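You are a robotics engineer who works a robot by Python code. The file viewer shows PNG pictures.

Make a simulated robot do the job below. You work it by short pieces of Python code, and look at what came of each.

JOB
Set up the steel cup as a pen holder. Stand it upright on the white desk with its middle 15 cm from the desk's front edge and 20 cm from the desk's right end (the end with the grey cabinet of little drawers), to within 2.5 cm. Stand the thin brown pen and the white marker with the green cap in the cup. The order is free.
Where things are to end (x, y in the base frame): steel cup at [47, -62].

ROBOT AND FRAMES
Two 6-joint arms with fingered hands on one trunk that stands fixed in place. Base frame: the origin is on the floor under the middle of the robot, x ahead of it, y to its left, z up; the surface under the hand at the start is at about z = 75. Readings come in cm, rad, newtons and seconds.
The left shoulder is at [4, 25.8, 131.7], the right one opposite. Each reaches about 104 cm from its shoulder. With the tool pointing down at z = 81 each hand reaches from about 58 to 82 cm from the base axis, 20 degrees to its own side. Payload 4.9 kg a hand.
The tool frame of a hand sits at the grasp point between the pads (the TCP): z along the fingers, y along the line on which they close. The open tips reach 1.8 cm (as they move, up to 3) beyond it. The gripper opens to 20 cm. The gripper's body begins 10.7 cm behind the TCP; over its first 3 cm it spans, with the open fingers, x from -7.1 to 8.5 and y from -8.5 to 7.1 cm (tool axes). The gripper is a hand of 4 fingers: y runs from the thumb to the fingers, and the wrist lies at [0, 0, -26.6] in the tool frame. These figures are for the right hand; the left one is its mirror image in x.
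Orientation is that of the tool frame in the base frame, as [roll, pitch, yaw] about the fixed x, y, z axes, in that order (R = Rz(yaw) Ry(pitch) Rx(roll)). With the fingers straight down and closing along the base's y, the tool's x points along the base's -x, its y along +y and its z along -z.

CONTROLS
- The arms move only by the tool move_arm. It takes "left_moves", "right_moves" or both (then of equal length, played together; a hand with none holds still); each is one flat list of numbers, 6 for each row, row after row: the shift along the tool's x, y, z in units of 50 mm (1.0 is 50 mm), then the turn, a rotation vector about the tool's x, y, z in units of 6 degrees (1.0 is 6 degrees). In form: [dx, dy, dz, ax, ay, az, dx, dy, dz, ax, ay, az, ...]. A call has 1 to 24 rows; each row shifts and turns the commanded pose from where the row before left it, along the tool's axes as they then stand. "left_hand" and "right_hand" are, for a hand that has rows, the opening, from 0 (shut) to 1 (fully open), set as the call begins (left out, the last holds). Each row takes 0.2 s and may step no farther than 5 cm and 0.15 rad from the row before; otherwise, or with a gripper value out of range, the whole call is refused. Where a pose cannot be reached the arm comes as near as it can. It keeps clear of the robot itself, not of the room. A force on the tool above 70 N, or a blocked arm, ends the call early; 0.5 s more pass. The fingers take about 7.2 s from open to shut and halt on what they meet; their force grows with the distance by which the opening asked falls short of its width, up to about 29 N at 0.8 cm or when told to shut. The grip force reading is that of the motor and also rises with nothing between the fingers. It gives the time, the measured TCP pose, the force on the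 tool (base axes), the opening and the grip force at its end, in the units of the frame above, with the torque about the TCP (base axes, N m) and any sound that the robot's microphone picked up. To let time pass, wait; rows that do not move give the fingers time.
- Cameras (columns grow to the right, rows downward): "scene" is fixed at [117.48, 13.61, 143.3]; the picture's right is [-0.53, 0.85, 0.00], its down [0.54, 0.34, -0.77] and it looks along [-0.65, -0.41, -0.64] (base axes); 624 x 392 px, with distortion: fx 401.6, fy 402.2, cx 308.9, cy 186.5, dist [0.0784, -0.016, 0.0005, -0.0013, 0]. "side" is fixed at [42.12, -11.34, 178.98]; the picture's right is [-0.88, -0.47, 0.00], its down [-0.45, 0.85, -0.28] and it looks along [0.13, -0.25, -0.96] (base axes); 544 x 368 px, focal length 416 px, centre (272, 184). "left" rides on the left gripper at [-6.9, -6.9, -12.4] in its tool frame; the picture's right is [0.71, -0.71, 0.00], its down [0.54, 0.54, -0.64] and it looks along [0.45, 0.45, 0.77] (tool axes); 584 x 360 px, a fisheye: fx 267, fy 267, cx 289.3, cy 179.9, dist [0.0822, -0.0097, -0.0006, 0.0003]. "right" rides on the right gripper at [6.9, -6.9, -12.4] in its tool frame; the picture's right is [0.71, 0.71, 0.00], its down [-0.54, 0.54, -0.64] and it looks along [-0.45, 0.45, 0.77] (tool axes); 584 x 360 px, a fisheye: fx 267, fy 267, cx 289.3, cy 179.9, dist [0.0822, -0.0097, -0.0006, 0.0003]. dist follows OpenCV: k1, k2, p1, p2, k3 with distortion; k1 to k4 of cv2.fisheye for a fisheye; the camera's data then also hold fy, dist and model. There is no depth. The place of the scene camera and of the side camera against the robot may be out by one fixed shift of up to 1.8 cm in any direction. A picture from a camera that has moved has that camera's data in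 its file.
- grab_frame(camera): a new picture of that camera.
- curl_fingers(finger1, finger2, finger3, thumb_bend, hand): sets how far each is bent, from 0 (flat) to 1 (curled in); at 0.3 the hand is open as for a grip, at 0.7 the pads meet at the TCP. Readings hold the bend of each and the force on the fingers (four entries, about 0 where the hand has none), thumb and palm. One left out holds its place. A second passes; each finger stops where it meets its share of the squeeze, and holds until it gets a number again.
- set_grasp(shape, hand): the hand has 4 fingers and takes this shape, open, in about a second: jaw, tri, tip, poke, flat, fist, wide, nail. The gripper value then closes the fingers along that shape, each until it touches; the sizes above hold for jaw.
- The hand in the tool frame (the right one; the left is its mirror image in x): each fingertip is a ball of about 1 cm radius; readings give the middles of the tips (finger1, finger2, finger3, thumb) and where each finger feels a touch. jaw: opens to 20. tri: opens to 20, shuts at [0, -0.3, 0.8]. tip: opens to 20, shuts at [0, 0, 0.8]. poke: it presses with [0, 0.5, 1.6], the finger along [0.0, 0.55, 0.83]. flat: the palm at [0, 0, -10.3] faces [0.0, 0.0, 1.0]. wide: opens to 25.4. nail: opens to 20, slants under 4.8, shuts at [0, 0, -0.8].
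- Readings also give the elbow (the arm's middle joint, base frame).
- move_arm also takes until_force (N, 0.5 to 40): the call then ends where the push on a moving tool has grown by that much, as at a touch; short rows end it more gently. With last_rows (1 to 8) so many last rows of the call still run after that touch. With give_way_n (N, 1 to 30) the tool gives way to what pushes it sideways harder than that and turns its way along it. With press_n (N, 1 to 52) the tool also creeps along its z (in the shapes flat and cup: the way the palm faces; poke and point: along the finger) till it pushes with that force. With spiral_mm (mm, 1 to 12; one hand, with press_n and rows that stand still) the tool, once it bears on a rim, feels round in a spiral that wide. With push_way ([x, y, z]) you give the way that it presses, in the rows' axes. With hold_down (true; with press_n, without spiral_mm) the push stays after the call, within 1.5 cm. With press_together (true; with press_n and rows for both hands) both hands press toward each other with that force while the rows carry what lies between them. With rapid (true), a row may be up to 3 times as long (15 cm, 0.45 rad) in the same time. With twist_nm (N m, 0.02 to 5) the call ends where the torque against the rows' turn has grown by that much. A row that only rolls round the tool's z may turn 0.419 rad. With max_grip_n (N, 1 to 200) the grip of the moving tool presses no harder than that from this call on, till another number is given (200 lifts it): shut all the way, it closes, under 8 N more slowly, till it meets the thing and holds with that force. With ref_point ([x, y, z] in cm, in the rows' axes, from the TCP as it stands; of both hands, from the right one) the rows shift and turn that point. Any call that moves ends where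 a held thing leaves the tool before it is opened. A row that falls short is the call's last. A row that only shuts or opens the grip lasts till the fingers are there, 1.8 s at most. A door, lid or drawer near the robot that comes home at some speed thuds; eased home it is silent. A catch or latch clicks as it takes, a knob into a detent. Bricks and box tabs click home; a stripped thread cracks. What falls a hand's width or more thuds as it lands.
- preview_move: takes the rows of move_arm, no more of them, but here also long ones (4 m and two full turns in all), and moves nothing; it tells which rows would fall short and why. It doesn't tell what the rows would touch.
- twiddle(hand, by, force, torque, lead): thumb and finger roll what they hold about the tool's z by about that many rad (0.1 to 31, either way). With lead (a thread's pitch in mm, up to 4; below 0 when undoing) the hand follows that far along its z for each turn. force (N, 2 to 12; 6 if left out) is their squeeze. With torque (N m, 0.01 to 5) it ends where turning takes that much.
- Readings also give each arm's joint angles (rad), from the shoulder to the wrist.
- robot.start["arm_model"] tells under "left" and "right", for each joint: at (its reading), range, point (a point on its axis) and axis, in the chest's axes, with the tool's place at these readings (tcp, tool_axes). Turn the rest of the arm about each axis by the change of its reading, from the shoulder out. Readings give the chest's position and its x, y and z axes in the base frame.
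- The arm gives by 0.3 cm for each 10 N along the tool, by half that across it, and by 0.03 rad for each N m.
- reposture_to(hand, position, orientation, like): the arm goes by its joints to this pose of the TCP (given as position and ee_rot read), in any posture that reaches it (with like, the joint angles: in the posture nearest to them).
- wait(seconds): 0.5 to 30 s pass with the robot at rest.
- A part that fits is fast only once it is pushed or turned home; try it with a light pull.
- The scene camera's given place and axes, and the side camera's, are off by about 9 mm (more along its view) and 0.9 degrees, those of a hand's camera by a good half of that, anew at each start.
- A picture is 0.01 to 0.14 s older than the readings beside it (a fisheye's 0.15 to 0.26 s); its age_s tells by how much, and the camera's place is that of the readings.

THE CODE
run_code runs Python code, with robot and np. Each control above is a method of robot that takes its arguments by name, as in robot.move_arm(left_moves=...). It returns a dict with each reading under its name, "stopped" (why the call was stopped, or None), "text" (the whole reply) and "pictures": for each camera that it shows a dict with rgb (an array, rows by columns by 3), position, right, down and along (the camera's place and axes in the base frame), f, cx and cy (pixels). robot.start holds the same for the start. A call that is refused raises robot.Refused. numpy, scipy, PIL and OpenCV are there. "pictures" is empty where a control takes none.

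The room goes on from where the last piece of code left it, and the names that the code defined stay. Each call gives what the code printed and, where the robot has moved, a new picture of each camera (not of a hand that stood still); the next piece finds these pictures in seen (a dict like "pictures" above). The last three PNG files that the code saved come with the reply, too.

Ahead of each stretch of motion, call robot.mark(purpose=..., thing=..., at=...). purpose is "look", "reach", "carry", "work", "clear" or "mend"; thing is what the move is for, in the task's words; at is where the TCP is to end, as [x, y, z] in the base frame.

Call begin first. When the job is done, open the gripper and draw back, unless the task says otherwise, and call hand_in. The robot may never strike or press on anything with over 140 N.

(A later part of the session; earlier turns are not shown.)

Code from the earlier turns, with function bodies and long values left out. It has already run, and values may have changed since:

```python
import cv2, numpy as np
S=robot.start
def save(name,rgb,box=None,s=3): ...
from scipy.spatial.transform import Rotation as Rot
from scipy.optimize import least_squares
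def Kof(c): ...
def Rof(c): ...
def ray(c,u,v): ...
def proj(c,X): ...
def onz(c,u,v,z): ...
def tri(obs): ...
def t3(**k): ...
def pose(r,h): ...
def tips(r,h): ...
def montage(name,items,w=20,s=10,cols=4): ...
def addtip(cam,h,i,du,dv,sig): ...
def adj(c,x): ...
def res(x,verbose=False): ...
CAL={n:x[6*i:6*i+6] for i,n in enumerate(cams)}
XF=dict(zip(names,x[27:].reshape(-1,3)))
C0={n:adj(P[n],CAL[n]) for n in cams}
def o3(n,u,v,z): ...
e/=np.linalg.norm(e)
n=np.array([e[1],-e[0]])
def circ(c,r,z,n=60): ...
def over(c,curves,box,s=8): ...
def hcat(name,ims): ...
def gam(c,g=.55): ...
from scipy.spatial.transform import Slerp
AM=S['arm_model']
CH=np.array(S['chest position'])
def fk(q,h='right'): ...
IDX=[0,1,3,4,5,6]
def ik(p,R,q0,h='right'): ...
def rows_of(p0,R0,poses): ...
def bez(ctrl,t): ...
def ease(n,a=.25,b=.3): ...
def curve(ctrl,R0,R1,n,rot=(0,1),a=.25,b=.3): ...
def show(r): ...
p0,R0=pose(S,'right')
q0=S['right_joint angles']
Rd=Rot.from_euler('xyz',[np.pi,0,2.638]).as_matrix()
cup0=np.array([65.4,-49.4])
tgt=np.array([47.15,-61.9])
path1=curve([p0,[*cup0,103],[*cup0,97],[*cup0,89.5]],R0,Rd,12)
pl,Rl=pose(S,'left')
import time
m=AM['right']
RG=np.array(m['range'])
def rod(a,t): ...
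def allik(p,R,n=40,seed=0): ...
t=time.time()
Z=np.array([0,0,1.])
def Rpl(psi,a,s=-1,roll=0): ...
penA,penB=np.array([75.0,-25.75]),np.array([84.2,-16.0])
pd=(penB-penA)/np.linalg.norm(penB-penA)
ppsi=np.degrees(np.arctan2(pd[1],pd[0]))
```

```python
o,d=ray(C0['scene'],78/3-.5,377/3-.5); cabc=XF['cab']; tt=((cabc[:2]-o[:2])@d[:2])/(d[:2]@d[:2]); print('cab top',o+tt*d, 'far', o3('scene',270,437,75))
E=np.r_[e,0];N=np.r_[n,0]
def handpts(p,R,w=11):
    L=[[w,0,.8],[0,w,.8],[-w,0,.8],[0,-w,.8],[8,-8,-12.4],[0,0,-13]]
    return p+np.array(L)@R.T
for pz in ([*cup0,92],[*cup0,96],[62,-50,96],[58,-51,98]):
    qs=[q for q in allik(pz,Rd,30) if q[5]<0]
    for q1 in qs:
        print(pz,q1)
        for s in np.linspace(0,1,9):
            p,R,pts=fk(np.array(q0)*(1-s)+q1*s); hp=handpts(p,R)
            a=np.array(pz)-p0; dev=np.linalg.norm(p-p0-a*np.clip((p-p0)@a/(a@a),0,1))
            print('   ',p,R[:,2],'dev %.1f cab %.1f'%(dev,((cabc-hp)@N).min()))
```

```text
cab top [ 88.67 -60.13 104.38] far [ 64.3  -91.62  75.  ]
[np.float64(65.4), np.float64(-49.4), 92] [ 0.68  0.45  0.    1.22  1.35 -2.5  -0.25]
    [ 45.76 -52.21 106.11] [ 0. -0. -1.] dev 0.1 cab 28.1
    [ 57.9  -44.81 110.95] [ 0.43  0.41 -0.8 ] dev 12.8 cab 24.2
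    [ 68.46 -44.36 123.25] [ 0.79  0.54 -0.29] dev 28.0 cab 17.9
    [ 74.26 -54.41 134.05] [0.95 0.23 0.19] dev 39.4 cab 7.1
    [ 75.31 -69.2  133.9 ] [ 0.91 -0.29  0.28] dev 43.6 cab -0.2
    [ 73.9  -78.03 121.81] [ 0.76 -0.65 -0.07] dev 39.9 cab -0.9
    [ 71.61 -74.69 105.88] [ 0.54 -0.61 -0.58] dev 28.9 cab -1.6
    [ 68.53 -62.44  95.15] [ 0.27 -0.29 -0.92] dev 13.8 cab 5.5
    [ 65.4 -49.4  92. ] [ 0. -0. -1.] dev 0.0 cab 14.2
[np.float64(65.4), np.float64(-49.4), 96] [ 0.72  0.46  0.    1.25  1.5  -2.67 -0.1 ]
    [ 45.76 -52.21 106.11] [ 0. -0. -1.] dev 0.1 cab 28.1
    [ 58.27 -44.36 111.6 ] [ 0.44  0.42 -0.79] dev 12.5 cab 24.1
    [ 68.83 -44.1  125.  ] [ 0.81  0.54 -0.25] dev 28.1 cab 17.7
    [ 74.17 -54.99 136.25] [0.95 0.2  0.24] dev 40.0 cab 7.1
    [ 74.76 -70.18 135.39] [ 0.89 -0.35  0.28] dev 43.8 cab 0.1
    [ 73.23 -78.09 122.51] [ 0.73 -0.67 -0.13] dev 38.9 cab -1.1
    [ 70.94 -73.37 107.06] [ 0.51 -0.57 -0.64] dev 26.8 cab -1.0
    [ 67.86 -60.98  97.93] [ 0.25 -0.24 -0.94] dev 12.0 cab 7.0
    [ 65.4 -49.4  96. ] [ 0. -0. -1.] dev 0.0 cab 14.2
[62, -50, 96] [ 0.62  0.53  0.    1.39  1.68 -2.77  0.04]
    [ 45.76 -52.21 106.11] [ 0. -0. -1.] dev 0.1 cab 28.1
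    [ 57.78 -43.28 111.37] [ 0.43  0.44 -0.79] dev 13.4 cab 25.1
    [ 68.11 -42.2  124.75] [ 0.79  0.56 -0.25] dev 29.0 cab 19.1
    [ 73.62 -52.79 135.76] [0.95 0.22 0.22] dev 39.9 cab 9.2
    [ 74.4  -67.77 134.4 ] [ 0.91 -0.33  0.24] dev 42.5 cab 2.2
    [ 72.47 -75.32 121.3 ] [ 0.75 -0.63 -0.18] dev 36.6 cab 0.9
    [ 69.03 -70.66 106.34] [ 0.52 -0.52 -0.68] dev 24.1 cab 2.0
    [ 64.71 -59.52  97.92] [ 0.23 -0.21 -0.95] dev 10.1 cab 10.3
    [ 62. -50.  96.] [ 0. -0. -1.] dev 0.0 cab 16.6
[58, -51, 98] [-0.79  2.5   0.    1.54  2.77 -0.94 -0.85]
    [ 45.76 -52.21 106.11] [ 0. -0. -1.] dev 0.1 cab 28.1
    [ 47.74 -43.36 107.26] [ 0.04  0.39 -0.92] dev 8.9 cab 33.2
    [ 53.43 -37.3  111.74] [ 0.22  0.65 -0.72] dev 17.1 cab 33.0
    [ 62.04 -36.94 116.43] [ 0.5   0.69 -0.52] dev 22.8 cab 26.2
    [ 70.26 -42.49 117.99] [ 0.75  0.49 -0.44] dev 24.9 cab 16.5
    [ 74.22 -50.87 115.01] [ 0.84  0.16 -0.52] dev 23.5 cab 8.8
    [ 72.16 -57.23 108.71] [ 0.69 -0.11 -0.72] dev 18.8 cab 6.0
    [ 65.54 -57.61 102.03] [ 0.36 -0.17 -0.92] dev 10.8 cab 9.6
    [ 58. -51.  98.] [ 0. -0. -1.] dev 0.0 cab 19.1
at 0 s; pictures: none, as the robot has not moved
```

```python
from scipy.interpolate import BSpline
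def bs(ctrl,k=3):
    n=len(ctrl); t=np.r_[np.zeros(k),np.linspace(0,1,n-k+1),np.ones(k)]; return BSpline(t,np.array(ctrl),k)
qa,_=ik(p0,R0,q0); print(qa)
pab=np.array([*cup0,91.])
qb,_=ik(pab,Rd,[.66,.44,0,1.19,1.29,-2.42,-.31])
def mk(x):
    c=np.zeros((6,7)); c[0]=qa; c[1:5][:,IDX]=x[:24].reshape(4,6); c[5]=qb; c[5,6]+=x[24]; return bs(c)
def cost(x):
    Q=mk(x)(np.linspace(0,1,21)); Fk=[fk(q) for q in Q]; r=[]
    for i in range(20):
        r+=list((Fk[i+1][0]-Fk[i][0])/2.2)+list(Rot.from_matrix(Fk[i][1].T@Fk[i+1][1]).as_rotvec()/.1)+list((Q[i+1]-Q[i])*[2,2,0,2,1,1,1]/.25)
    for q,(p,R,pts) in zip(Q,Fk):
        hp=handpts(p,R); r.append(max(0,13-((cabc-hp)@N).min())); r.append(max(0,90.1-hp[:,2].min())*2)
        r+=list(10*np.maximum(0,RG[IDX,0]+.15-q[IDX]))+list(10*np.maximum(0,q[IDX]-RG[IDX,1]+.15))
    return np.array(r)
x0=np.r_[np.array([(qa*(1-s)+qb*s)[IDX] for s in (.11,.33,.67,.89)]).ravel(),0]
so=least_squares(cost,x0,max_nfev=40); sp=mk(so.x)
tot=0;Rp=R0
for s in np.linspace(0,1,17):
    p,R,pts=fk(sp(s)); tot+=Rot.from_matrix(Rp.T@R).magnitude();Rp=R
    print(sp(s),p,R[:,2],'elb',pts[3],'cab %.1f'%((cabc-handpts(p,R))@N).min())
print(tot,so.x[24])
```

```text
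[-0.07  1.72  0.    1.93 -2.    1.76  1.89]
[-0.07  1.72  0.    1.93 -2.    1.76  1.89] [ 45.83 -52.14 106.09] [-0. -0. -1.] elb [  7.6  -62.86 136.77] cab 28.0
[-0.13  1.73  0.    1.85 -1.81  1.5   1.87] [ 49.66 -52.1  104.78] [ 0.11  0.11 -0.99] elb [  7.99 -62.75 137.21] cab 25.1
[-0.22  1.76  0.    1.78 -1.59  1.24  1.83] [ 53.02 -51.89 102.89] [ 0.22  0.21 -0.95] elb [  8.7  -62.59 137.74] cab 22.6
[-0.33  1.78  0.    1.73 -1.34  0.98  1.74] [ 56.09 -51.55 100.9 ] [ 0.34  0.3  -0.89] elb [  9.62 -62.41 138.02] cab 20.4
[-0.43  1.8   0.    1.7  -1.07  0.72  1.61] [ 58.89 -51.26  99.19] [ 0.47  0.35 -0.81] elb [ 10.44 -62.31 137.79] cab 18.5
[-0.51  1.79  0.    1.69 -0.77  0.47  1.44] [ 61.24 -51.16  98.07] [ 0.6   0.36 -0.71] elb [ 10.75 -62.39 136.93] cab 16.9
[-0.56  1.75  0.    1.73 -0.45  0.25  1.2 ] [ 62.87 -51.09  97.67] [ 0.72  0.33 -0.61] elb [ 10.18 -62.68 135.39] cab 16.1
[-0.55  1.67  0.    1.79 -0.11  0.03  0.93] [ 63.65 -51.21  97.7 ] [ 0.81  0.24 -0.53] elb [  8.77 -63.05 133.14] cab 15.9
[-0.51  1.57  0.    1.86  0.22 -0.18  0.64] [ 63.65 -51.49  97.63] [ 0.85  0.14 -0.51] elb [  6.89 -63.25 130.11] cab 16.2
[-0.42  1.45  0.    1.92  0.53 -0.4   0.36] [ 63.19 -51.46  97.28] [ 0.84  0.04 -0.53] elb [  5.12 -62.98 126.19] cab 16.8
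[-0.3   1.31  0.    1.95  0.81 -0.66  0.13] [ 62.79 -51.04  96.83] [ 0.8  -0.01 -0.6 ] elb [  4.2  -61.98 121.42] cab 17.2
[-0.15  1.15  0.    1.93  1.03 -0.96 -0.03] [ 62.82 -50.92  96.31] [ 0.72 -0.03 -0.69] elb [  4.91 -60.04 116.16] cab 16.9
[ 0.02  0.99  0.    1.85  1.18 -1.3  -0.11] [ 63.24 -51.35  95.54] [ 0.62 -0.03 -0.78] elb [  7.73 -57.11 111.19] cab 15.8
[ 0.21  0.83  0.    1.73  1.28 -1.65 -0.13] [ 63.92 -51.56  94.6 ] [ 0.49 -0.01 -0.87] elb [ 12.43 -53.38 107.56] cab 14.6
[ 0.39  0.67  0.    1.57  1.33 -1.98 -0.1 ] [ 64.7  -51.19  93.63] [ 0.33  0.   -0.94] elb [ 18.08 -49.25 105.91] cab 13.8
[ 0.55  0.54  0.    1.39  1.34 -2.26 -0.05] [ 65.35 -50.34  92.58] [ 0.17  0.01 -0.99] elb [ 23.44 -45.26 106.1 ] cab 13.7
[ 0.67  0.44  0.    1.21  1.32 -2.46  0.01] [ 65.4 -49.4  91. ] [ 0. -0. -1.] elb [ 27.54 -41.98 107.31] cab 14.2
2.360502855133176 0.29069615068211935
at 0 s; pictures: none, as the robot has not moved
```

```python
def jpath(sp,n,a=.15,b=.2):
    ts=np.linspace(0,1,200); Fk=[fk(q) for q in sp(ts)]; Q=sp(ts)
    L=np.r_[0,np.cumsum([np.sqrt(Rot.from_matrix(Fk[i][1].T@Fk[i+1][1]).magnitude()**2+(np.linalg.norm(Fk[i][0]-Fk[i+1][0])*.03)**2+(np.linalg.norm(Q[i+1]-Q[i])*.15)**2) for i in range(199)])]
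    Qs=[sp(np.interp(s*L[-1],L,ts)) for s in ease(n,a,b)]
    return [(fk(q)[0],Rot.from_matrix(fk(q)[1]).as_matrix()) for q in Qs],Qs
path1,Q1=jpath(sp,24)
rows1=rows_of(p0,R0,path1)
pv=robot.preview_move(right_moves=rows1); print(pv['text']); print(pv.keys())
Rc=path1[-1][1]
test=path1[:19]+[path1[21],path1[23],(np.r_[cup0,83.3],Rc),(np.r_[tgt,81.5],Rc)]
def rows_any(p0,R0,poses):
    out=[]
    for p,R in poses:
        out+=list(R0.T@(p-p0)/5)+list(np.degrees(Rot.from_matrix(R0.T@R).as_rotvec())/6); p0,R0=p,R
    return [float(v) for v in out]
print(robot.preview_move(right_moves=rows_any(p0,R0,test))['text'])
print(np.abs(np.diff(Q1,axis=0)).max(0)/.2)
```

```text
every row is in reach
right fingertips at the last pose, as now bent (base frame): [[57.7, -41.6, 90.2], [73.1, -41.7, 90.2], [73.0, -57.1, 90.2], [57.5, -57.0, 90.2]]
dict_keys(['stopped', 'text', 'every row is in reach', 'right fingertips at the last pose, as now bent (base frame)', 'pictures'])
every row is in reach
right fingertips at the last pose, as now bent (base frame): [[39.4, -54.1, 80.7], [54.9, -54.2, 80.7], [54.8, -69.6, 80.7], [39.3, -69.6, 80.7]]
[0.78 0.81 0.   0.61 1.69 1.52 1.49]
at 0 s; pictures: scene, side
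```

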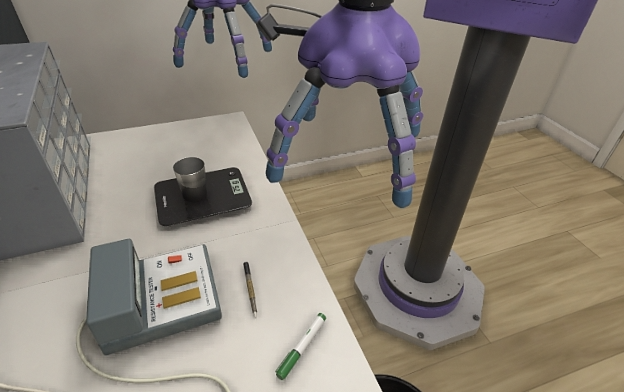

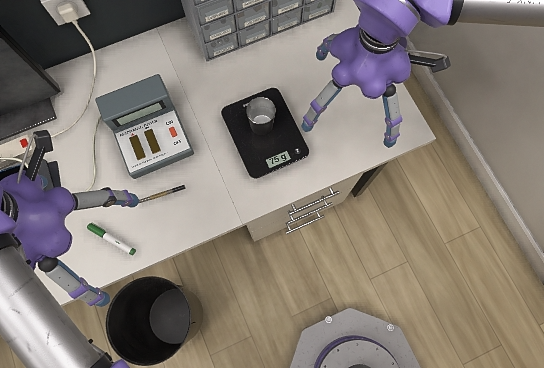

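```python
print(min(handpts(p,R)[:,2].min() for p,R in path1))
robot.mark(purpose='reach',thing='steel cup',at=[65.4,-49.4,83.3])
r=robot.move_arm(right_moves=rows1,right_hand=0.5); show(r)
r1=r
def cal(pics): return {n:adj(c,CAL[n]) for n,c in pics.items()}
C=cal(r['pictures'])
def around(c,X,curves,w=50,s=6,g=.7):
    u,v=proj(c,X)[0].round().astype(int); return over(gam(c,g),curves,(u-w,v-w,u+w,v+w),s)
cu=[circ(cup0,3.6,85.65),circ(cup0,2.9,76.8),tips(r,'right')]
hcat('cup.png',[around(C['scene'],[*cup0,85],cu),around(C['side'],[*cup0,85],cu),around(C['right'],[*cup0,85],cu,100,3)])
```

```text
90.05901097452443
stopped None
time 2.8
right_position [63.53, -51.24, 97.57]
right_ee_rot [2.274, 0.552, 2.302]
right_contact_force [0.2, -0.4, 0.1]
right_wrist_torque [-0.03, -0.01, -0.02]
right_width 9.88
right_grasp_force 0.1
right_shape jaw
right_bend [0.5, 0.5, 0.5, 0.5]
right_finger forces [0.0, 0.1, 0.1, 0.0, 0.0, 0.0]
right_fingertips [[5.9, 0.04, 0.83], [0.02, 5.97, 0.76], [-5.93, -0.02, 0.83], [-0.03, -5.86, 0.75]]
right_joint angles [-0.543, 1.672, 0.0, 1.778, -0.555, 0.08, 1.342]
Traceback (most recent call last):
  File "code12", line 11, in <module>
    hcat('cup.png',[around(C['scene'],[*cup0,85],cu),around(C['side'],[*cup0,85],cu),around(C['right'],[*cup0,85],cu,100,3)])
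                           ~^^^^^^^^^
KeyError: 'scene'
at 3 s; pictures: scene, right, side
```

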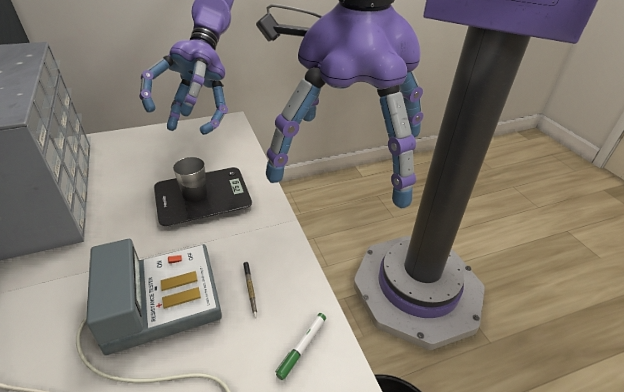

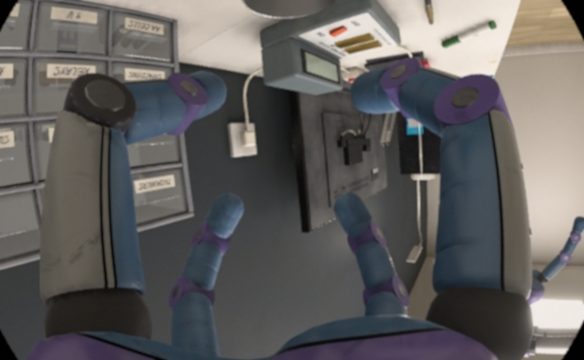

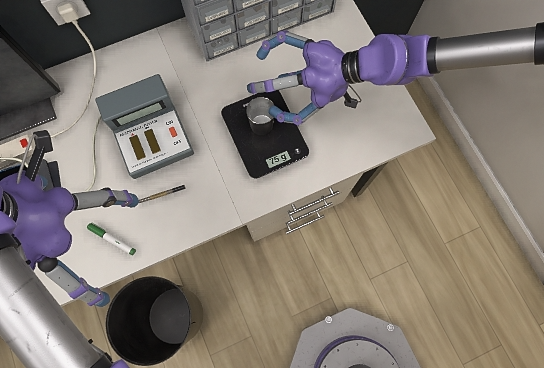

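```python
print(r['text']); print(r['pictures'].keys())
for i,q in enumerate(Q1): print(i+1,q,path1[i][0])
```

```text
time: 2.8
left_position: [74.72, -4.48, 113.21]
left_ee_rot: [-3.138, 0.004, 2.644]
left_contact_force: [-0.6, -0.2, 0.8]
left_wrist_torque: [0.01, 0.01, 0.02]
left_width: 19.98
left_grasp_force: 0.0
left_shape: jaw
left_bend: [0.3, 0.3, 0.3, 0.3]
left_finger forces: [0.0, 0.1, 0.0, 0.1, 0.1, 0.1]
left_fingertips: [[-10.95, -0.05, 0.77], [0.03, 11.05, 0.81], [10.99, -0.01, 0.79], [-0.1, -10.99, 0.82]]
left_joint angles: [1.539, -0.407, 0.0, 0.26, 2.318, 2.257, -2.477]
left_elbow: [38.28, 11.15, 133.78]
right_position: [63.53, -51.24, 97.57]
right_ee_rot: [2.274, 0.552, 2.302]
right_contact_force: [0.2, -0.4, 0.1]
right_wrist_torque: [-0.03, -0.01, -0.02]
right_width: 9.88
right_grasp_force: 0.1
right_shape: jaw
right_bend: [0.5, 0.5, 0.5, 0.5]
right_finger forces: [0.0, 0.1, 0.1, 0.0, 0.0, 0.0]
right_fingertips: [[5.9, 0.04, 0.83], [0.02, 5.97, 0.76], [-5.93, -0.02, 0.83], [-0.03, -5.86, 0.75]]
right_joint angles: [-0.543, 1.672, 0.0, 1.778, -0.555, 0.08, 1.342]
right_elbow: [8.68, -62.65, 133.32]
right hand out of reach, approached as far as the arm can: row 12 (row 12: the arm can't take that pose from this posture; short by 0.3 cm and 0.087 rad)
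right joints allow a turn about the tool's z of: [2.094, -5.061]
chest position: [-0.02, -0.1, 131.62]
chest axes: [[1.0, 0.0001, 0.0], [-0.0001, 1.0, -0.0001], [0.0, 0.0001, 1.0]]
dict_keys([])
1 [-0.07  1.72  0.    1.92 -1.98  1.73  1.89] [ 46.21 -52.14 106.01]
2 [-0.08  1.72  0.    1.9  -1.93  1.66  1.89] [ 47.32 -52.14 105.7 ]
3 [-0.11  1.73  0.    1.86 -1.84  1.54  1.88] [ 49.11 -52.11 105.03]
4 [-0.17  1.75  0.    1.81 -1.7   1.37  1.85] [ 51.46 -52.01 103.84]
5 [-0.24  1.77  0.    1.77 -1.54  1.18  1.81] [ 53.72 -51.82 102.45]
6 [-0.32  1.78  0.    1.73 -1.37  1.    1.75] [ 55.85 -51.58 101.05]
7 [-0.39  1.79  0.    1.71 -1.18  0.81  1.67] [ 57.86 -51.35  99.79]
8 [-0.46  1.8   0.    1.69 -0.98  0.63  1.56] [ 59.73 -51.2   98.75]
9 [-0.52  1.78  0.    1.69 -0.76  0.46  1.42] [ 61.35 -51.15  98.03]
10 [-0.55  1.76  0.    1.72 -0.51  0.29  1.25] [ 62.62 -51.1   97.7 ]
11 [-0.56  1.7   0.    1.76 -0.24  0.11  1.03] [ 63.46 -51.13  97.68]
12 [-0.53  1.62  0.    1.83  0.07 -0.08  0.77] [ 63.73 -51.37  97.69]
13 [-0.46  1.5   0.    1.9   0.41 -0.31  0.47] [ 63.4  -51.53  97.45]
14 [-0.34  1.35  0.    1.94  0.74 -0.59  0.19] [ 62.87 -51.17  96.95]
15 [-0.19  1.19  0.    1.94  0.98 -0.89 -0.  ] [ 62.77 -50.87  96.43]
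16 [-0.03  1.04  0.    1.88  1.14 -1.19 -0.09] [ 63.08 -51.21  95.8 ]
17 [ 0.12  0.9   0.    1.79  1.24 -1.48 -0.13] [ 63.56 -51.52  95.07]
18 [ 0.26  0.78  0.    1.69  1.3  -1.75 -0.12] [ 64.14 -51.52  94.33]
19 [ 0.39  0.67  0.    1.57  1.33 -1.99 -0.1 ] [ 64.73 -51.17  93.6 ]
20 [ 0.51  0.58  0.    1.44  1.34 -2.19 -0.06] [ 65.21 -50.6   92.89]
21 [ 0.59  0.51  0.    1.34  1.34 -2.33 -0.03] [ 65.44 -50.07  92.23]
22 [ 0.64  0.47  0.    1.27  1.33 -2.4  -0.01] [ 65.48 -49.69  91.62]
23 [ 0.66  0.45  0.    1.22  1.32 -2.44  0.01] [ 65.43 -49.47  91.17]
24 [ 0.67  0.44  0.    1.21  1.32 -2.46  0.01] [ 65.4 -49.4  91. ]
at 3 s; pictures: none, as the robot has not moved
```

```python
qn=np.array(r['right_joint angles']); pn,Rn=pose(r,'right')
for k in (14,16,19,23):
    q1=Q1[k]; print('to row',k+1)
    for s in np.linspace(0,1,9):
        p,R,pts=fk(qn*(1-s)+q1*s); hp=handpts(p,R,7)
        print('   ',p,R[:,2],'cab %.1f low %.1f'%(((cabc-hp)@N).min(),hp[:,2].min()))
```

```text
to row 15
    [ 63.46 -51.24  97.61] [ 0.79  0.26 -0.55] cab 19.3 low 92.6
    [ 65.13 -52.36  99.93] [ 0.86  0.19 -0.46] cab 17.6 low 94.9
    [ 66.13 -53.85 101.51] [ 0.91  0.11 -0.41] cab 16.3 low 96.2
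    [ 66.52 -55.33 102.2 ] [ 0.92  0.02 -0.39] cab 15.4 low 96.6
    [ 66.39 -56.39 101.99] [ 0.91 -0.06 -0.4 ] cab 15.0 low 96.6
    [ 65.84 -56.68 101.03] [ 0.89 -0.11 -0.45] cab 15.3 low 96.2
    [ 65.   -55.92  99.56] [ 0.85 -0.12 -0.51] cab 16.2 low 94.8
    [ 63.96 -53.99  97.9 ] [ 0.8  -0.09 -0.59] cab 17.8 low 93.4
    [ 62.77 -50.87  96.43] [ 0.74 -0.02 -0.67] cab 20.2 low 92.2
to row 17
    [ 63.46 -51.24  97.61] [ 0.79  0.26 -0.55] cab 19.3 low 92.6
    [ 66.5  -55.14 101.82] [ 0.9   0.12 -0.41] cab 15.2 low 96.6
    [ 67.81 -59.53 104.4 ] [ 0.94 -0.06 -0.33] cab 12.3 low 97.8
    [ 67.76 -63.33 104.98] [ 0.92 -0.22 -0.32] cab 10.6 low 98.2
    [ 66.9  -65.55 103.71] [ 0.86 -0.33 -0.38] cab 10.1 low 98.0
    [ 65.81 -65.5  101.19] [ 0.79 -0.37 -0.5 ] cab 10.7 low 96.2
    [ 64.84 -62.95  98.31] [ 0.71 -0.32 -0.63] cab 12.4 low 93.7
    [ 64.13 -58.09  96.03] [ 0.63 -0.2  -0.75] cab 15.0 low 91.9
    [ 63.56 -51.52  95.07] [ 0.56 -0.02 -0.83] cab 18.7 low 91.6
to row 20
    [ 63.46 -51.24  97.61] [ 0.79  0.26 -0.55] cab 19.3 low 92.6
    [ 67.93 -59.96 104.22] [ 0.94 -0.   -0.34] cab 11.7 low 97.8
    [ 68.39 -68.91 107.63] [ 0.93 -0.3  -0.23] cab 7.3 low 99.5
    [ 66.4  -75.63 106.98] [ 0.8  -0.53 -0.26] cab 5.8 low 99.3
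    [ 63.92 -78.24 103.04] [ 0.64 -0.64 -0.41] cab 5.3 low 97.9
    [ 62.43 -76.05  97.79] [ 0.49 -0.61 -0.62] cab 6.7 low 92.9
    [ 62.42 -69.67  93.47] [ 0.38 -0.45 -0.81] cab 10.5 low 89.3
    [ 63.56 -60.59  91.69] [ 0.29 -0.22 -0.93] cab 13.7 low 88.7
    [ 65.21 -50.6   92.89] [ 0.21  0.01 -0.98] cab 17.6 low 91.0
to row 24
    [ 63.46 -51.24  97.61] [ 0.79  0.26 -0.55] cab 19.3 low 92.6
    [ 68.35 -62.63 105.18] [ 0.95 -0.06 -0.31] cab 10.0 low 98.3
    [ 67.86 -73.89 108.66] [ 0.89 -0.4  -0.19] cab 5.3 low 100.0
    [ 64.44 -81.73 106.91] [ 0.71 -0.66 -0.25] cab 3.7 low 99.1
    [ 61.03 -83.94 101.2 ] [ 0.49 -0.75 -0.44] cab 3.1 low 96.1
    [ 59.52 -80.1   94.49] [ 0.31 -0.66 -0.68] cab 5.5 low 89.6
    [ 60.28 -71.54  89.72] [ 0.18 -0.45 -0.87] cab 10.2 low 85.8
    [ 62.54 -60.57  88.56] [ 0.08 -0.2  -0.98] cab 14.6 low 86.3
    [ 65.4 -49.4  91. ] [ 0. -0. -1.] cab 18.2 low 90.2
at 3 s; pictures: none, as the robot has not moved
```

```python
def eul(R): return [float(v) for v in Rot.from_matrix(R).as_euler('xyz')]
def fl(a): return [float(v) for v in a]
def show(r): print('\n'.join(l for l in r['text'].split('\n') if not l.startswith(('left_','chest'))), '\nstopped',r['stopped'])
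def look(names=('scene','side','right')): 
    return {n:adj(robot.grab_frame(camera=n)['pictures'][n],CAL[n]) for n in names}
robot.mark(purpose='reach',thing='steel cup',at=[65.4,-49.4,83.3])
r=robot.reposture_to(hand='right',position=fl(path1[13][0]),orientation=eul(path1[13][1]),like=fl(Q1[13])); show(r)
if r['right_joint angles'][5]<-.3:
    r=robot.move_arm(right_moves=rows_of(*pose(r,'right'),path1[14:])); show(r)
C=look()
cu=[circ(cup0,3.6,85.65),circ(cup0,2.9,76.8),tips(r,'right')]
hcat('cup.png',[around(C['scene'],[*cup0,85],cu),around(C['side'],[*cup0,85],cu),around(C['right'],[*cup0,85],cu,100,3)])
```

```text
time: 5.8
right_position: [62.82, -51.1, 96.96]
right_ee_rot: [2.35, 0.606, 2.086]
right_contact_force: [0.3, -0.2, 0.4]
right_wrist_torque: [-0.01, -0.01, -0.03]
right_width: 9.88
right_grasp_force: 0.0
right_shape: jaw
right_bend: [0.5, 0.5, 0.5, 0.5]
right_finger forces: [0.0, 0.0, 0.1, 0.0, 0.0, 0.1]
right_fingertips: [[5.9, 0.04, 0.83], [0.02, 5.97, 0.76], [-5.93, -0.02, 0.83], [-0.02, -6.0, 0.79]]
right_joint angles: [-0.611, 1.78, 0.0, 1.939, 0.117, -0.421, 1.105]
right_elbow: [11.13, -62.31, 136.03] 
stopped None
time: 8.5
right_position: [65.19, -50.71, 92.64]
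right_ee_rot: [2.98, 0.144, 2.326]
right_contact_force: [0.4, -0.6, -0.7]
right_wrist_torque: [0.01, -0.02, 0.0]
right_width: 9.87
right_grasp_force: 0.0
right_shape: jaw
right_bend: [0.5, 0.5, 0.5, 0.5]
right_finger forces: [0.0, 0.0, 0.0, 0.0, 0.1, 0.0]
right_fingertips: [[5.9, 0.04, 0.83], [0.02, 5.97, 0.76], [-5.93, -0.02, 0.83], [-0.02, -6.0, 0.79]]
right_joint angles: [-0.963, 2.559, 0.0, 1.442, 2.857, -0.586, -0.777]
right_elbow: [31.34, -46.48, 146.79]
right hand out of reach, approached as far as the arm can: row 7 (row 7: joint 2, 4 at its end (1 is at the shoulder); short by 1.0 cm and 0.105 rad)
right joints allow a turn about the tool's z of: [3.665, -2.094] 
stopped None
at 8 s; pictures: scene, right, side, cup.png
```

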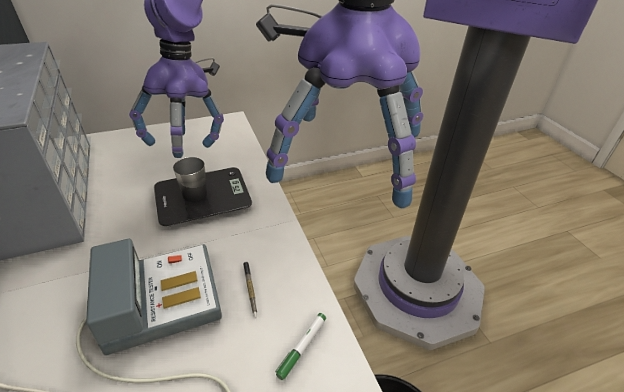

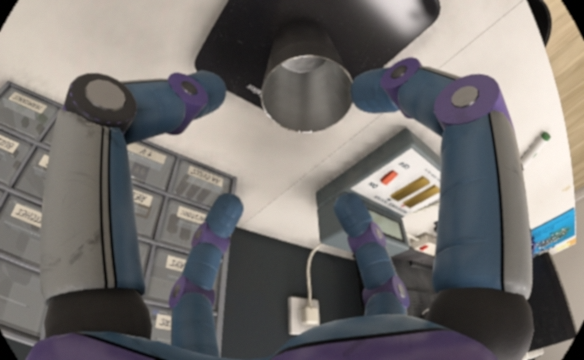

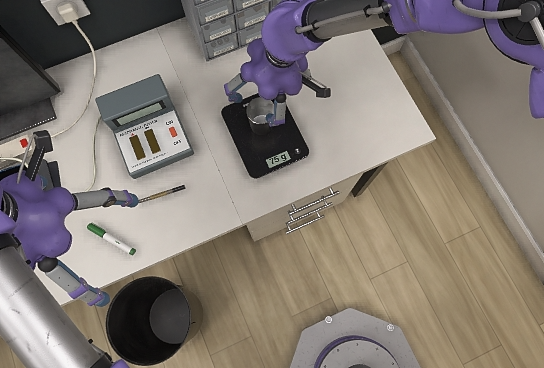

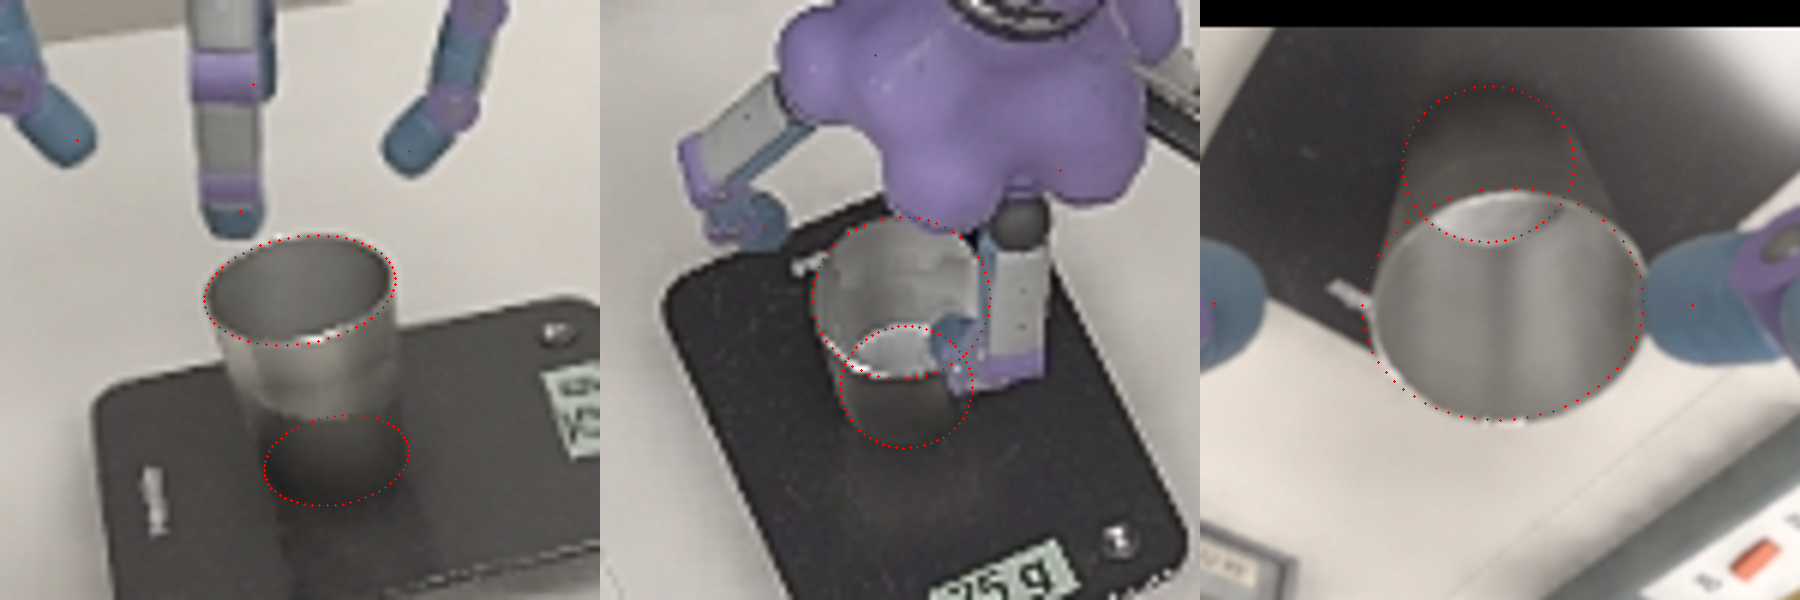

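```python
qn=np.array(r['right_joint angles']); pn,Rn=pose(r,'right')
for zz in (91,93,95):
  sols=allik([*cup0,zz],Rc,60); print(zz,sols)
  q1=[q for q in sols if q[5]<0 and q[1]<1][0]
  for s in np.linspace(0,1,11):
        p,R,pts=fk(qn*(1-s)+q1*s); hp=handpts(p,R,7)
        print('   ',p,R[:,2],'cab %.1f low %.1f'%(((cabc-hp)@N).min(),hp[:,2].min()),'wall %.1f'%((np.r_[hp,pts]-[18.46,-129.7,0])@E).min())
```

```text
91 [array([0.67, 0.44, 0.  , 1.21, 2.55, 2.46, 1.25]), array([ 0.67,  0.44,  0.  ,  1.21,  1.32, -2.46,  0.01])]
    [ 65.14 -50.86  92.71] [ 0.21  0.01 -0.98] cab 17.5 low 90.8 wall 73.0
    [ 62.6  -59.01  98.29] [ 0.22  0.01 -0.98] cab 14.5 low 96.3 wall 65.0
    [ 58.56 -65.83 101.3 ] [ 0.22  0.01 -0.98] cab 13.6 low 99.3 wall 57.2
    [ 54.13 -70.85 101.63] [ 0.21  0.02 -0.98] cab 14.1 low 99.6 wall 50.9
    [ 50.39 -73.76  99.63] [ 0.18  0.04 -0.98] cab 15.4 low 97.6 wall 46.9
    [ 48.21 -74.38  96.06] [ 0.15  0.06 -0.99] cab 16.8 low 94.1 wall 45.5
    [ 48.12 -72.73  91.95] [ 0.12  0.09 -0.99] cab 17.9 low 90.1 wall 47.0
    [ 50.25 -69.01  88.45] [ 0.08  0.1  -0.99] cab 18.5 low 86.8 wall 51.1
    [ 54.29 -63.58  86.61] [ 0.04  0.1  -0.99] cab 18.5 low 85.2 wall 57.6
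    [ 59.63 -56.89  87.29] [ 0.01  0.07 -1.  ] cab 18.3 low 86.1 wall 65.8
    [ 65.4 -49.4  91. ] [ 0. -0. -1.] cab 18.2 low 90.2 wall 73.2
93 [array([0.69, 0.45, 0.  , 1.23, 2.5 , 2.54, 1.19]), array([ 0.69,  0.45,  0.  ,  1.23,  1.38, -2.54,  0.08])]
    [ 65.14 -50.86  92.71] [ 0.21  0.01 -0.98] cab 17.5 low 90.8 wall 73.0
    [ 62.46 -58.81  98.32] [ 0.21  0.01 -0.98] cab 14.8 low 96.4 wall 65.0
    [ 58.33 -65.38 101.38] [ 0.21  0.02 -0.98] cab 14.1 low 99.4 wall 57.2
    [ 53.87 -70.17 101.8 ] [ 0.19  0.03 -0.98] cab 14.8 low 99.8 wall 50.9
    [ 50.14 -72.87  99.95] [ 0.17  0.06 -0.98] cab 16.2 low 97.9 wall 46.9
    [ 48.02 -73.37  96.59] [ 0.14  0.09 -0.99] cab 17.6 low 94.7 wall 45.5
    [ 47.99 -71.71  92.75] [ 0.1   0.11 -0.99] cab 18.7 low 90.9 wall 47.0
    [ 50.18 -68.1   89.55] [ 0.06  0.12 -0.99] cab 19.1 low 87.9 wall 51.2
    [ 54.26 -62.89  88.03] [ 0.03  0.12 -0.99] cab 19.0 low 86.6 wall 57.7
    [ 59.62 -56.52  89.01] [ 0.    0.08 -1.  ] cab 18.5 low 87.8 wall 65.8
    [ 65.4 -49.4  93. ] [ 0. -0. -1.] cab 18.2 low 92.2 wall 73.2
95 [array([0.71, 0.46, 0.  , 1.24, 2.43, 2.62, 1.13]), array([ 0.71,  0.46,  0.  ,  1.24,  1.46, -2.62,  0.15])]
    [ 65.14 -50.86  92.71] [ 0.21  0.01 -0.98] cab 17.5 low 90.8 wall 73.0
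    [ 62.32 -58.61  98.37] [ 0.21  0.02 -0.98] cab 15.0 low 96.4 wall 65.0
    [ 58.09 -64.94 101.5 ] [ 0.2   0.03 -0.98] cab 14.6 low 99.5 wall 57.2
    [ 53.58 -69.48 102.02] [ 0.18  0.05 -0.98] cab 15.5 low 100.0 wall 50.9
    [ 49.87 -71.99 100.32] [ 0.15  0.08 -0.98] cab 17.0 low 98.3 wall 46.9
    [ 47.77 -72.36  97.17] [ 0.12  0.11 -0.99] cab 18.5 low 95.3 wall 45.6
    [ 47.8  -70.68  93.59] [ 0.08  0.14 -0.99] cab 19.5 low 91.8 wall 47.0
    [ 50.03 -67.18  90.68] [ 0.05  0.15 -0.99] cab 19.9 low 89.1 wall 51.2
    [ 54.16 -62.2   89.46] [ 0.01  0.13 -0.99] cab 19.5 low 88.0 wall 57.8
    [ 59.56 -56.15  90.73] [-0.01  0.08 -1.  ] cab 18.8 low 89.4 wall 66.0
    [ 65.4 -49.4  95. ] [ 0. -0. -1.] cab 18.2 low 94.2 wall 73.2
at 8 s; pictures: none, as the robot has not moved
```

```python
def lean(Rb,az,th):
    z=np.array([np.sin(np.radians(th))*np.cos(np.radians(az)),np.sin(np.radians(th))*np.sin(np.radians(az)),-np.cos(np.radians(th))])
    v=np.cross(Rb[:,2],z); s=np.linalg.norm(v); return rod(v/s,np.arcsin(s))@Rb
for th in (16,19,22,25,28):
    for az in (0,15,30,45,60):
        R=lean(Rn,az,th); q,e_=ik(np.r_[cup0,82.6]-.8*R[:,2],R,qn)
        print(th,az,q,round(e_,2))
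print(Rn)
```

```text
16 0 [-1.12  2.57  0.    1.48  2.86 -0.26 -0.93] 1.74
16 15 [-1.11  2.57  0.    1.49  2.86 -0.27 -0.93] 2.72
16 30 [-1.1   2.56  0.    1.5   2.86 -0.3  -0.91] 4.46
16 45 [-1.08  2.54  0.    1.51  2.86 -0.34 -0.91] 6.18
16 60 [-1.06  2.53  0.    1.52  2.86 -0.39 -0.89] 7.73
19 0 [-1.13  2.57  0.    1.49  2.86 -0.19 -0.97] 1.02
19 15 [-1.11  2.56  0.    1.51  2.86 -0.21 -0.95] 2.67
19 30 [-1.08  2.53  0.    1.53  2.86 -0.25 -0.96] 4.79
19 45 [-1.05  2.51  0.    1.55  2.86 -0.3  -0.96] 6.75
19 60 [-1.04  2.49  0.    1.55  2.86 -0.37 -0.94] 8.5
22 0 [-1.13  2.57  0.    1.51  2.86 -0.12 -1.  ] 0.41
22 15 [-1.1   2.54  0.    1.54  2.86 -0.14 -1.01] 2.83
22 30 [-1.06  2.5   0.    1.56  2.86 -0.19 -1.01] 5.21
22 45 [-1.03  2.46  0.    1.58  2.86 -0.27 -1.01] 7.36
22 60 [-1.    2.44  0.    1.58  2.86 -0.35 -0.99] 9.27
25 0 [-1.13  2.55  0.    1.54  2.86 -0.03 -1.06] 0.3
25 15 [-1.09  2.51  0.    1.57  2.86 -0.07 -1.07] 3.12
25 30 [-1.04  2.46  0.    1.6   2.86 -0.15 -1.07] 5.7
25 45 [-1.    2.41  0.    1.61  2.86 -0.24 -1.06] 7.99
25 60 [-0.97  2.38  0.    1.61  2.86 -0.34 -1.04] 10.03
28 0 [-1.14  2.53  0.    1.56  2.41  0.05 -0.67] 0.0
28 15 [-1.08  2.49  0.    1.6   2.86 -0.01 -1.12] 3.55
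28 30 [-1.02  2.42  0.    1.63  2.86 -0.1  -1.12] 6.27
28 45 [-0.97  2.35  0.    1.64  2.86 -0.22 -1.12] 8.64
28 60 [-0.93  2.31  0.    1.64  2.86 -0.33 -1.09] 10.77
[[-0.68  0.7   0.21]
 [ 0.72  0.69  0.01]
 [-0.14  0.16 -0.98]]
at 8 s; pictures: none, as the robot has not moved
```

```python
def sweep(q1,verbose=False):
    Fs=[fk(qn*(1-s)+q1*s) for s in np.linspace(0,1,21)]; ps=np.array([f[0] for f in Fs]); a=ps[-1]-ps[0]
    dev=max(np.linalg.norm(p-ps[0]-a*np.clip((p-ps[0])@a/(a@a),0,1)) for p in ps)
    L=np.linalg.norm(np.diff(ps,axis=0),axis=1).sum(); A=sum(Rot.from_matrix(Fs[i][1].T@Fs[i+1][1]).magnitude() for i in range(20))
    hp=np.concatenate([handpts(f[0],f[1],7) for f in Fs]); cab=((cabc-hp)@N).min()
    if verbose:
        for f in Fs[::2]: print(f[0],f[1][:,2])
    return dev,L,A,cab,hp[:,2].min()
out=[]
for th in (0,15,25,35):
  for az in ((0,) if th==0 else (-30,0,30,60,90)):
    for back in (9,13,18):
        R=lean(Rn,az,max(th,.01)); p=np.r_[cup0,83.3]+back*(.5*Z-.5*R[:,2])
        q,e_=ik(p,R,Q1[17])
        if e_>.05 or q[1]>1.25: continue
        dev,L,A,cab,low=sweep(q); out.append((L+back+15*(A+np.radians(th)),th,az,back,dev,L,A,cab,low,q))
for o_ in sorted(out,key=lambda o:o[0])[:16]: print(np.array(o_[:-1]),o_[-1])
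print('vertical',[np.array(o_[:-1]) for o_ in out if o_[1]==0])
```

```text
[60.37 35.   30.   18.    9.82 25.85  0.49 16.58 90.82] [ 0.05  1.22  0.    1.69  1.85 -1.3  -0.37]
[61.92 35.   30.   13.   13.68 32.4   0.49 16.07 90.27] [ 0.11  1.04  0.    1.63  1.72 -1.38 -0.4 ]
[63.28 35.    0.   18.   12.22 28.32  0.52 17.45 90.82] [-0.03  1.2   0.    1.96  1.36 -1.31  0.01]
[63.67 35.   30.    9.   17.06 38.22  0.49 15.47 86.77] [ 0.14  0.92  0.    1.57  1.64 -1.4  -0.44]
[63.75 35.    0.   13.   14.73 33.93  0.51 17.45 88.43] [ 0.02  0.98  0.    1.88  1.24 -1.39 -0.09]
[63.77 35.    0.    9.   16.92 38.46  0.48 17.19 85.55] [ 0.05  0.86  0.    1.81  1.16 -1.38 -0.18]
[65.58 25.    0.    9.   19.73 44.5   0.37 16.85 86.35] [ 0.24  0.72  0.    1.7   1.26 -1.77 -0.13]
[66.32 25.   30.   13.   17.47 40.67  0.41 16.1  90.78] [ 0.32  0.85  0.    1.57  1.64 -1.83 -0.19]
[66.55 25.   30.    9.   20.12 45.26  0.38 15.53 87.39] [ 0.31  0.78  0.    1.52  1.55 -1.77 -0.26]
[66.78 25.    0.   13.   17.88 40.73  0.43 17.23 89.31] [ 0.25  0.79  0.    1.76  1.35 -1.84 -0.05]
[67.38 25.   30.   18.   14.78 36.19  0.44 16.59 90.82] [ 0.34  0.93  0.    1.62  1.75 -1.89 -0.11]
[69.22 25.    0.   18.   16.17 37.12  0.5  17.45 90.82] [ 0.28  0.87  0.    1.82  1.48 -1.92  0.05]
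[70.31 15.    0.    9.   22.75 52.67  0.31 16.16 86.64] [ 0.42  0.6   0.    1.54  1.32 -2.11 -0.06]
[72.27 15.    0.   13.   21.64 49.33  0.4  16.68 89.57] [ 0.46  0.63  0.    1.59  1.43 -2.23  0.04]
[72.32 15.   30.    9.   23.37 53.76  0.38 15.25 87.33] [ 0.47  0.64  0.    1.43  1.48 -2.12 -0.1 ]
[73.27 15.   30.   13.   21.62 49.97  0.42 15.85 90.55] [ 0.5   0.67  0.    1.47  1.58 -2.22 -0.01]
vertical [array([87.81,  0.  ,  0.  ,  9.  , 28.76, 69.63,  0.61, 13.94, 86.12]), array([89.83,  0.  ,  0.  , 13.  , 27.68, 66.37,  0.7 , 14.83, 88.79])]
at 8 s; pictures: none, as the robot has not moved
```

```python
R=lean(Rn,30,25); p=np.r_[cup0,83.3]+13*(.5*Z-.5*R[:,2]); q,e_=ik(p,R,Q1[17])
print(p,q,allik(p,R,60)); print(sweep(q,True))
robot.mark(purpose='mend',thing='steel cup',at=fl(p))
r=robot.reposture_to(hand='right',position=fl(p),orientation=eul(R),like=fl(q)); show(r)
pn,Rn=pose(r,'right'); Rc=lean(Rn,0,1e-6)
path=curve([pn,[*cup0,91],[*cup0,89],[*cup0,83.5]],Rn,Rc,11,rot=(0,.62))
def check(path,q):
    for p,R in path:
        q,e_=ik(p,R,q); print(p,R[:,2],q,round(e_,2))
    return q
check(path,r['right_joint angles'])
for p,R in path:
    t=p+np.array(r['right_fingertips'])@R.T; print(np.hypot(np.linalg.norm(t[:,:2]-cup0,axis=1)-3.6,np.maximum(0,t[:,2]-85.65))-1)
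print(robot.preview_move(right_moves=rows_of(pn,Rn,path))['text'])
```

```text
[ 63.02 -50.77  95.69] [ 0.32  0.85  0.    1.57  1.64 -1.83 -0.19] [array([ 0.32,  0.85,  0.  ,  1.57, -2.65,  1.83,  1.81]), array([-0.79,  2.29,  0.  ,  1.57, -0.47,  0.52,  1.79]), array([ 0.32,  0.85,  0.  ,  1.57,  1.64, -1.83, -0.19])]
[ 65.14 -50.86  92.71] [ 0.21  0.01 -0.98]
[ 62.62 -56.13  96.38] [ 0.22  0.03 -0.98]
[ 59.63 -60.2   98.61] [ 0.22  0.05 -0.97]
[ 56.71 -62.99  99.48] [ 0.23  0.08 -0.97]
[ 54.34 -64.52  99.2 ] [ 0.23  0.11 -0.97]
[ 52.89 -64.81  98.1 ] [ 0.25  0.15 -0.96]
[ 52.62 -63.92  96.6 ] [ 0.26  0.17 -0.95]
[ 53.63 -61.95  95.17] [ 0.28  0.19 -0.94]
[ 55.85 -59.02  94.27] [ 0.3   0.21 -0.93]
[ 59.09 -55.24  94.33] [ 0.33  0.21 -0.92]
[ 63.02 -50.77  95.69] [ 0.37  0.21 -0.91]
(np.float64(17.472071386729993), np.float64(40.67378877574168), 0.40676621002697133, np.float64(16.099529352437695), np.float64(90.78352753118457))
time: 14.5
right_position: [62.84, -50.75, 95.86]
right_ee_rot: [2.723, 0.125, 2.331]
right_contact_force: [-0.5, -0.3, -0.1]
right_wrist_torque: [0.0, -0.01, -0.06]
right_width: 9.87
right_grasp_force: 0.1
right_shape: jaw
right_bend: [0.5, 0.5, 0.5, 0.5]
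right_finger forces: [0.0, 0.0, 0.0, 0.0, 0.0, 0.0]
right_fingertips: [[5.9, 0.04, 0.83], [0.02, 5.97, 0.76], [-5.93, -0.02, 0.83], [-0.02, -6.0, 0.79]]
right_joint angles: [-0.784, 2.285, 0.0, 1.585, 2.88, -0.497, -1.049]
right_elbow: [23.55, -54.34, 146.76] 
stopped None
[ 62.97 -50.68  95.61] [ 0.36  0.19 -0.91] [-0.79  2.3   0.    1.59  2.86 -0.5  -1.02] 0.14
[ 63.36 -50.48  94.84] [ 0.32  0.17 -0.93] [-0.82  2.35  0.    1.57  2.86 -0.51 -0.97] 0.55
[ 63.96 -50.16  93.54] [ 0.25  0.13 -0.96] [-0.87  2.44  0.    1.54  2.86 -0.54 -0.9 ] 1.22
[ 64.53 -49.86  92.06] [ 0.18  0.09 -0.98] [-0.94  2.52  0.    1.49  2.86 -0.58 -0.82] 1.93
[ 64.96 -49.63  90.52] [ 0.1   0.05 -0.99] [-0.98  2.57  0.    1.46  2.86 -0.62 -0.77] 2.8
[ 65.22 -49.49  88.93] [ 0.03  0.01 -1.  ] [-1.01  2.57  0.    1.44  2.86 -0.65 -0.76] 4.44
[ 65.35 -49.43  87.32] [ 0. -0. -1.] [-1.04  2.57  0.    1.43  2.86 -0.64 -0.77] 5.32
[ 65.39 -49.4   85.7 ] [ 0. -0. -1.] [-1.07  2.57  0.    1.42  2.86 -0.6  -0.79] 5.72
[ 65.4  -49.4   84.48] [ 0. -0. -1.] [-1.09  2.57  0.    1.42  2.86 -0.58 -0.81] 6.02
[ 65.4  -49.4   83.74] [ 0. -0. -1.] [-1.1   2.57  0.    1.42  2.86 -0.56 -0.81] 6.21
[ 65.4 -49.4  83.5] [ 0. -0. -1.] [-1.11  2.57  0.    1.42  2.86 -0.55 -0.82] 6.28
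[ 8.12 10.59  9.13  7.11]
[7.39 9.55 8.28 6.51]
[6.18 7.84 6.87 5.51]
[4.85 5.98 5.32 4.43]
[3.55 4.15 3.79 3.39]
[2.36 2.47 2.38 2.46]
[1.46 1.49 1.46 1.61]
[1.3  1.36 1.33 1.41]
[1.3  1.37 1.33 1.4 ]
[1.3  1.37 1.33 1.4 ]
[1.3  1.37 1.33 1.4 ]
every row is in reach
right fingertips at the last pose, as now bent (base frame): [[61.3, -45.1, 82.6], [69.6, -45.0, 82.6], [69.7, -53.4, 82.5], [61.3, -53.5, 82.5]]
at 15 s; pictures: scene, right, side
```

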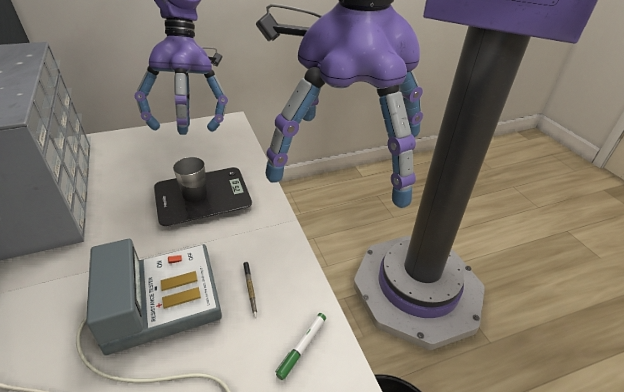

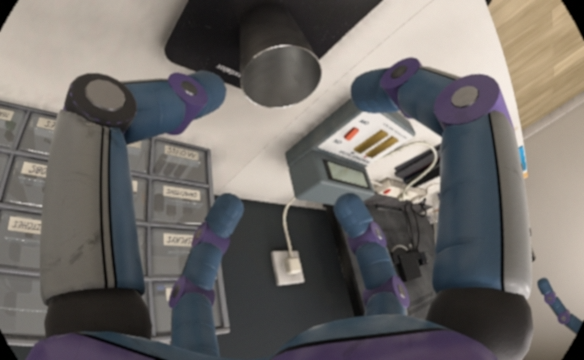

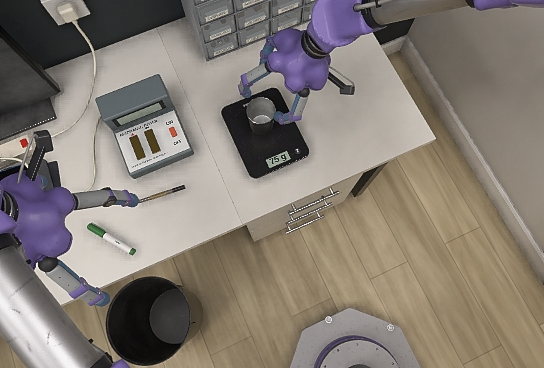

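```python
def pv(poses): return robot.preview_move(right_moves=rows_any(pn,Rn,poses))['text'].split('\n')[0]
print('null',pv([(pn,Rn)]))
print('high only',pv(curve([pn,[58,-51,100]],Rn,Rd,8)), allik([58,-51,100],Rd))
print('cup 1 row',pv([(np.r_[cup0,83.5],Rc)]))
for k in (3,5,7,9,11): print('cup rows',k,pv(path[:k]))
print('pen',pv(curve([pn,[76.4,-24.3,78]],Rn,Rpl(ppsi,3,-1,-6),20)))
print('tgt',pv(curve([pn,[*tgt,82]],Rn,Rc,20)))
for zz in (96,100,104,108): print('above cup',zz,pv(curve([pn,[*cup0,zz]],Rn,Rc,10)),allik([*cup0,zz],Rc))
print(robot.grab_frame(camera='side')['text'])
```

```text
null every row is in reach
high only right hand would fall short: row 7 (row 7: joint 5 at its end (1 is at the shoulder); short by 0.4 cm and 0.035 rad; another posture of the arm reaches the last pose) [array([-0.75,  2.49,  0.  ,  1.55, -0.9 ,  0.98,  1.79]), array([-0.75,  2.49,  0.  ,  1.55,  2.77, -0.98, -0.83])]
cup 1 row every row is in reach
cup rows 3 every row is in reach
cup rows 5 every row is in reach
cup rows 7 every row is in reach
cup rows 9 every row is in reach
cup rows 11 every row is in reach
pen every row is in reach
tgt every row is in reach
above cup 96 every row is in reach [array([0.72, 0.46, 0.  , 1.25, 2.39, 2.67, 1.08]), array([ 0.72,  0.46,  0.  ,  1.25,  1.5 , -2.67,  0.18])]
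above cup 100 every row is in reach []
above cup 104 right hand would fall short: row 8, 9 (row 8: joint 5 at its end (1 is at the shoulder); short by 0.8 cm and 0.035 rad; no clear posture reaches the last pose from here; it does with the tool turned by [0.192, -0.192, 0.0] rad about the base axes) []
above cup 108 right hand would fall short: row 7, 8, 9 (row 7: joint 5 at its end (1 is at the shoulder); short by 1.0 cm and 0.035 rad; no clear posture reaches the last pose from here; it does with the tool turned by [0.192, -0.192, 0.0] rad about the base axes) []
taken
at 15 s; pictures: scene, side
```

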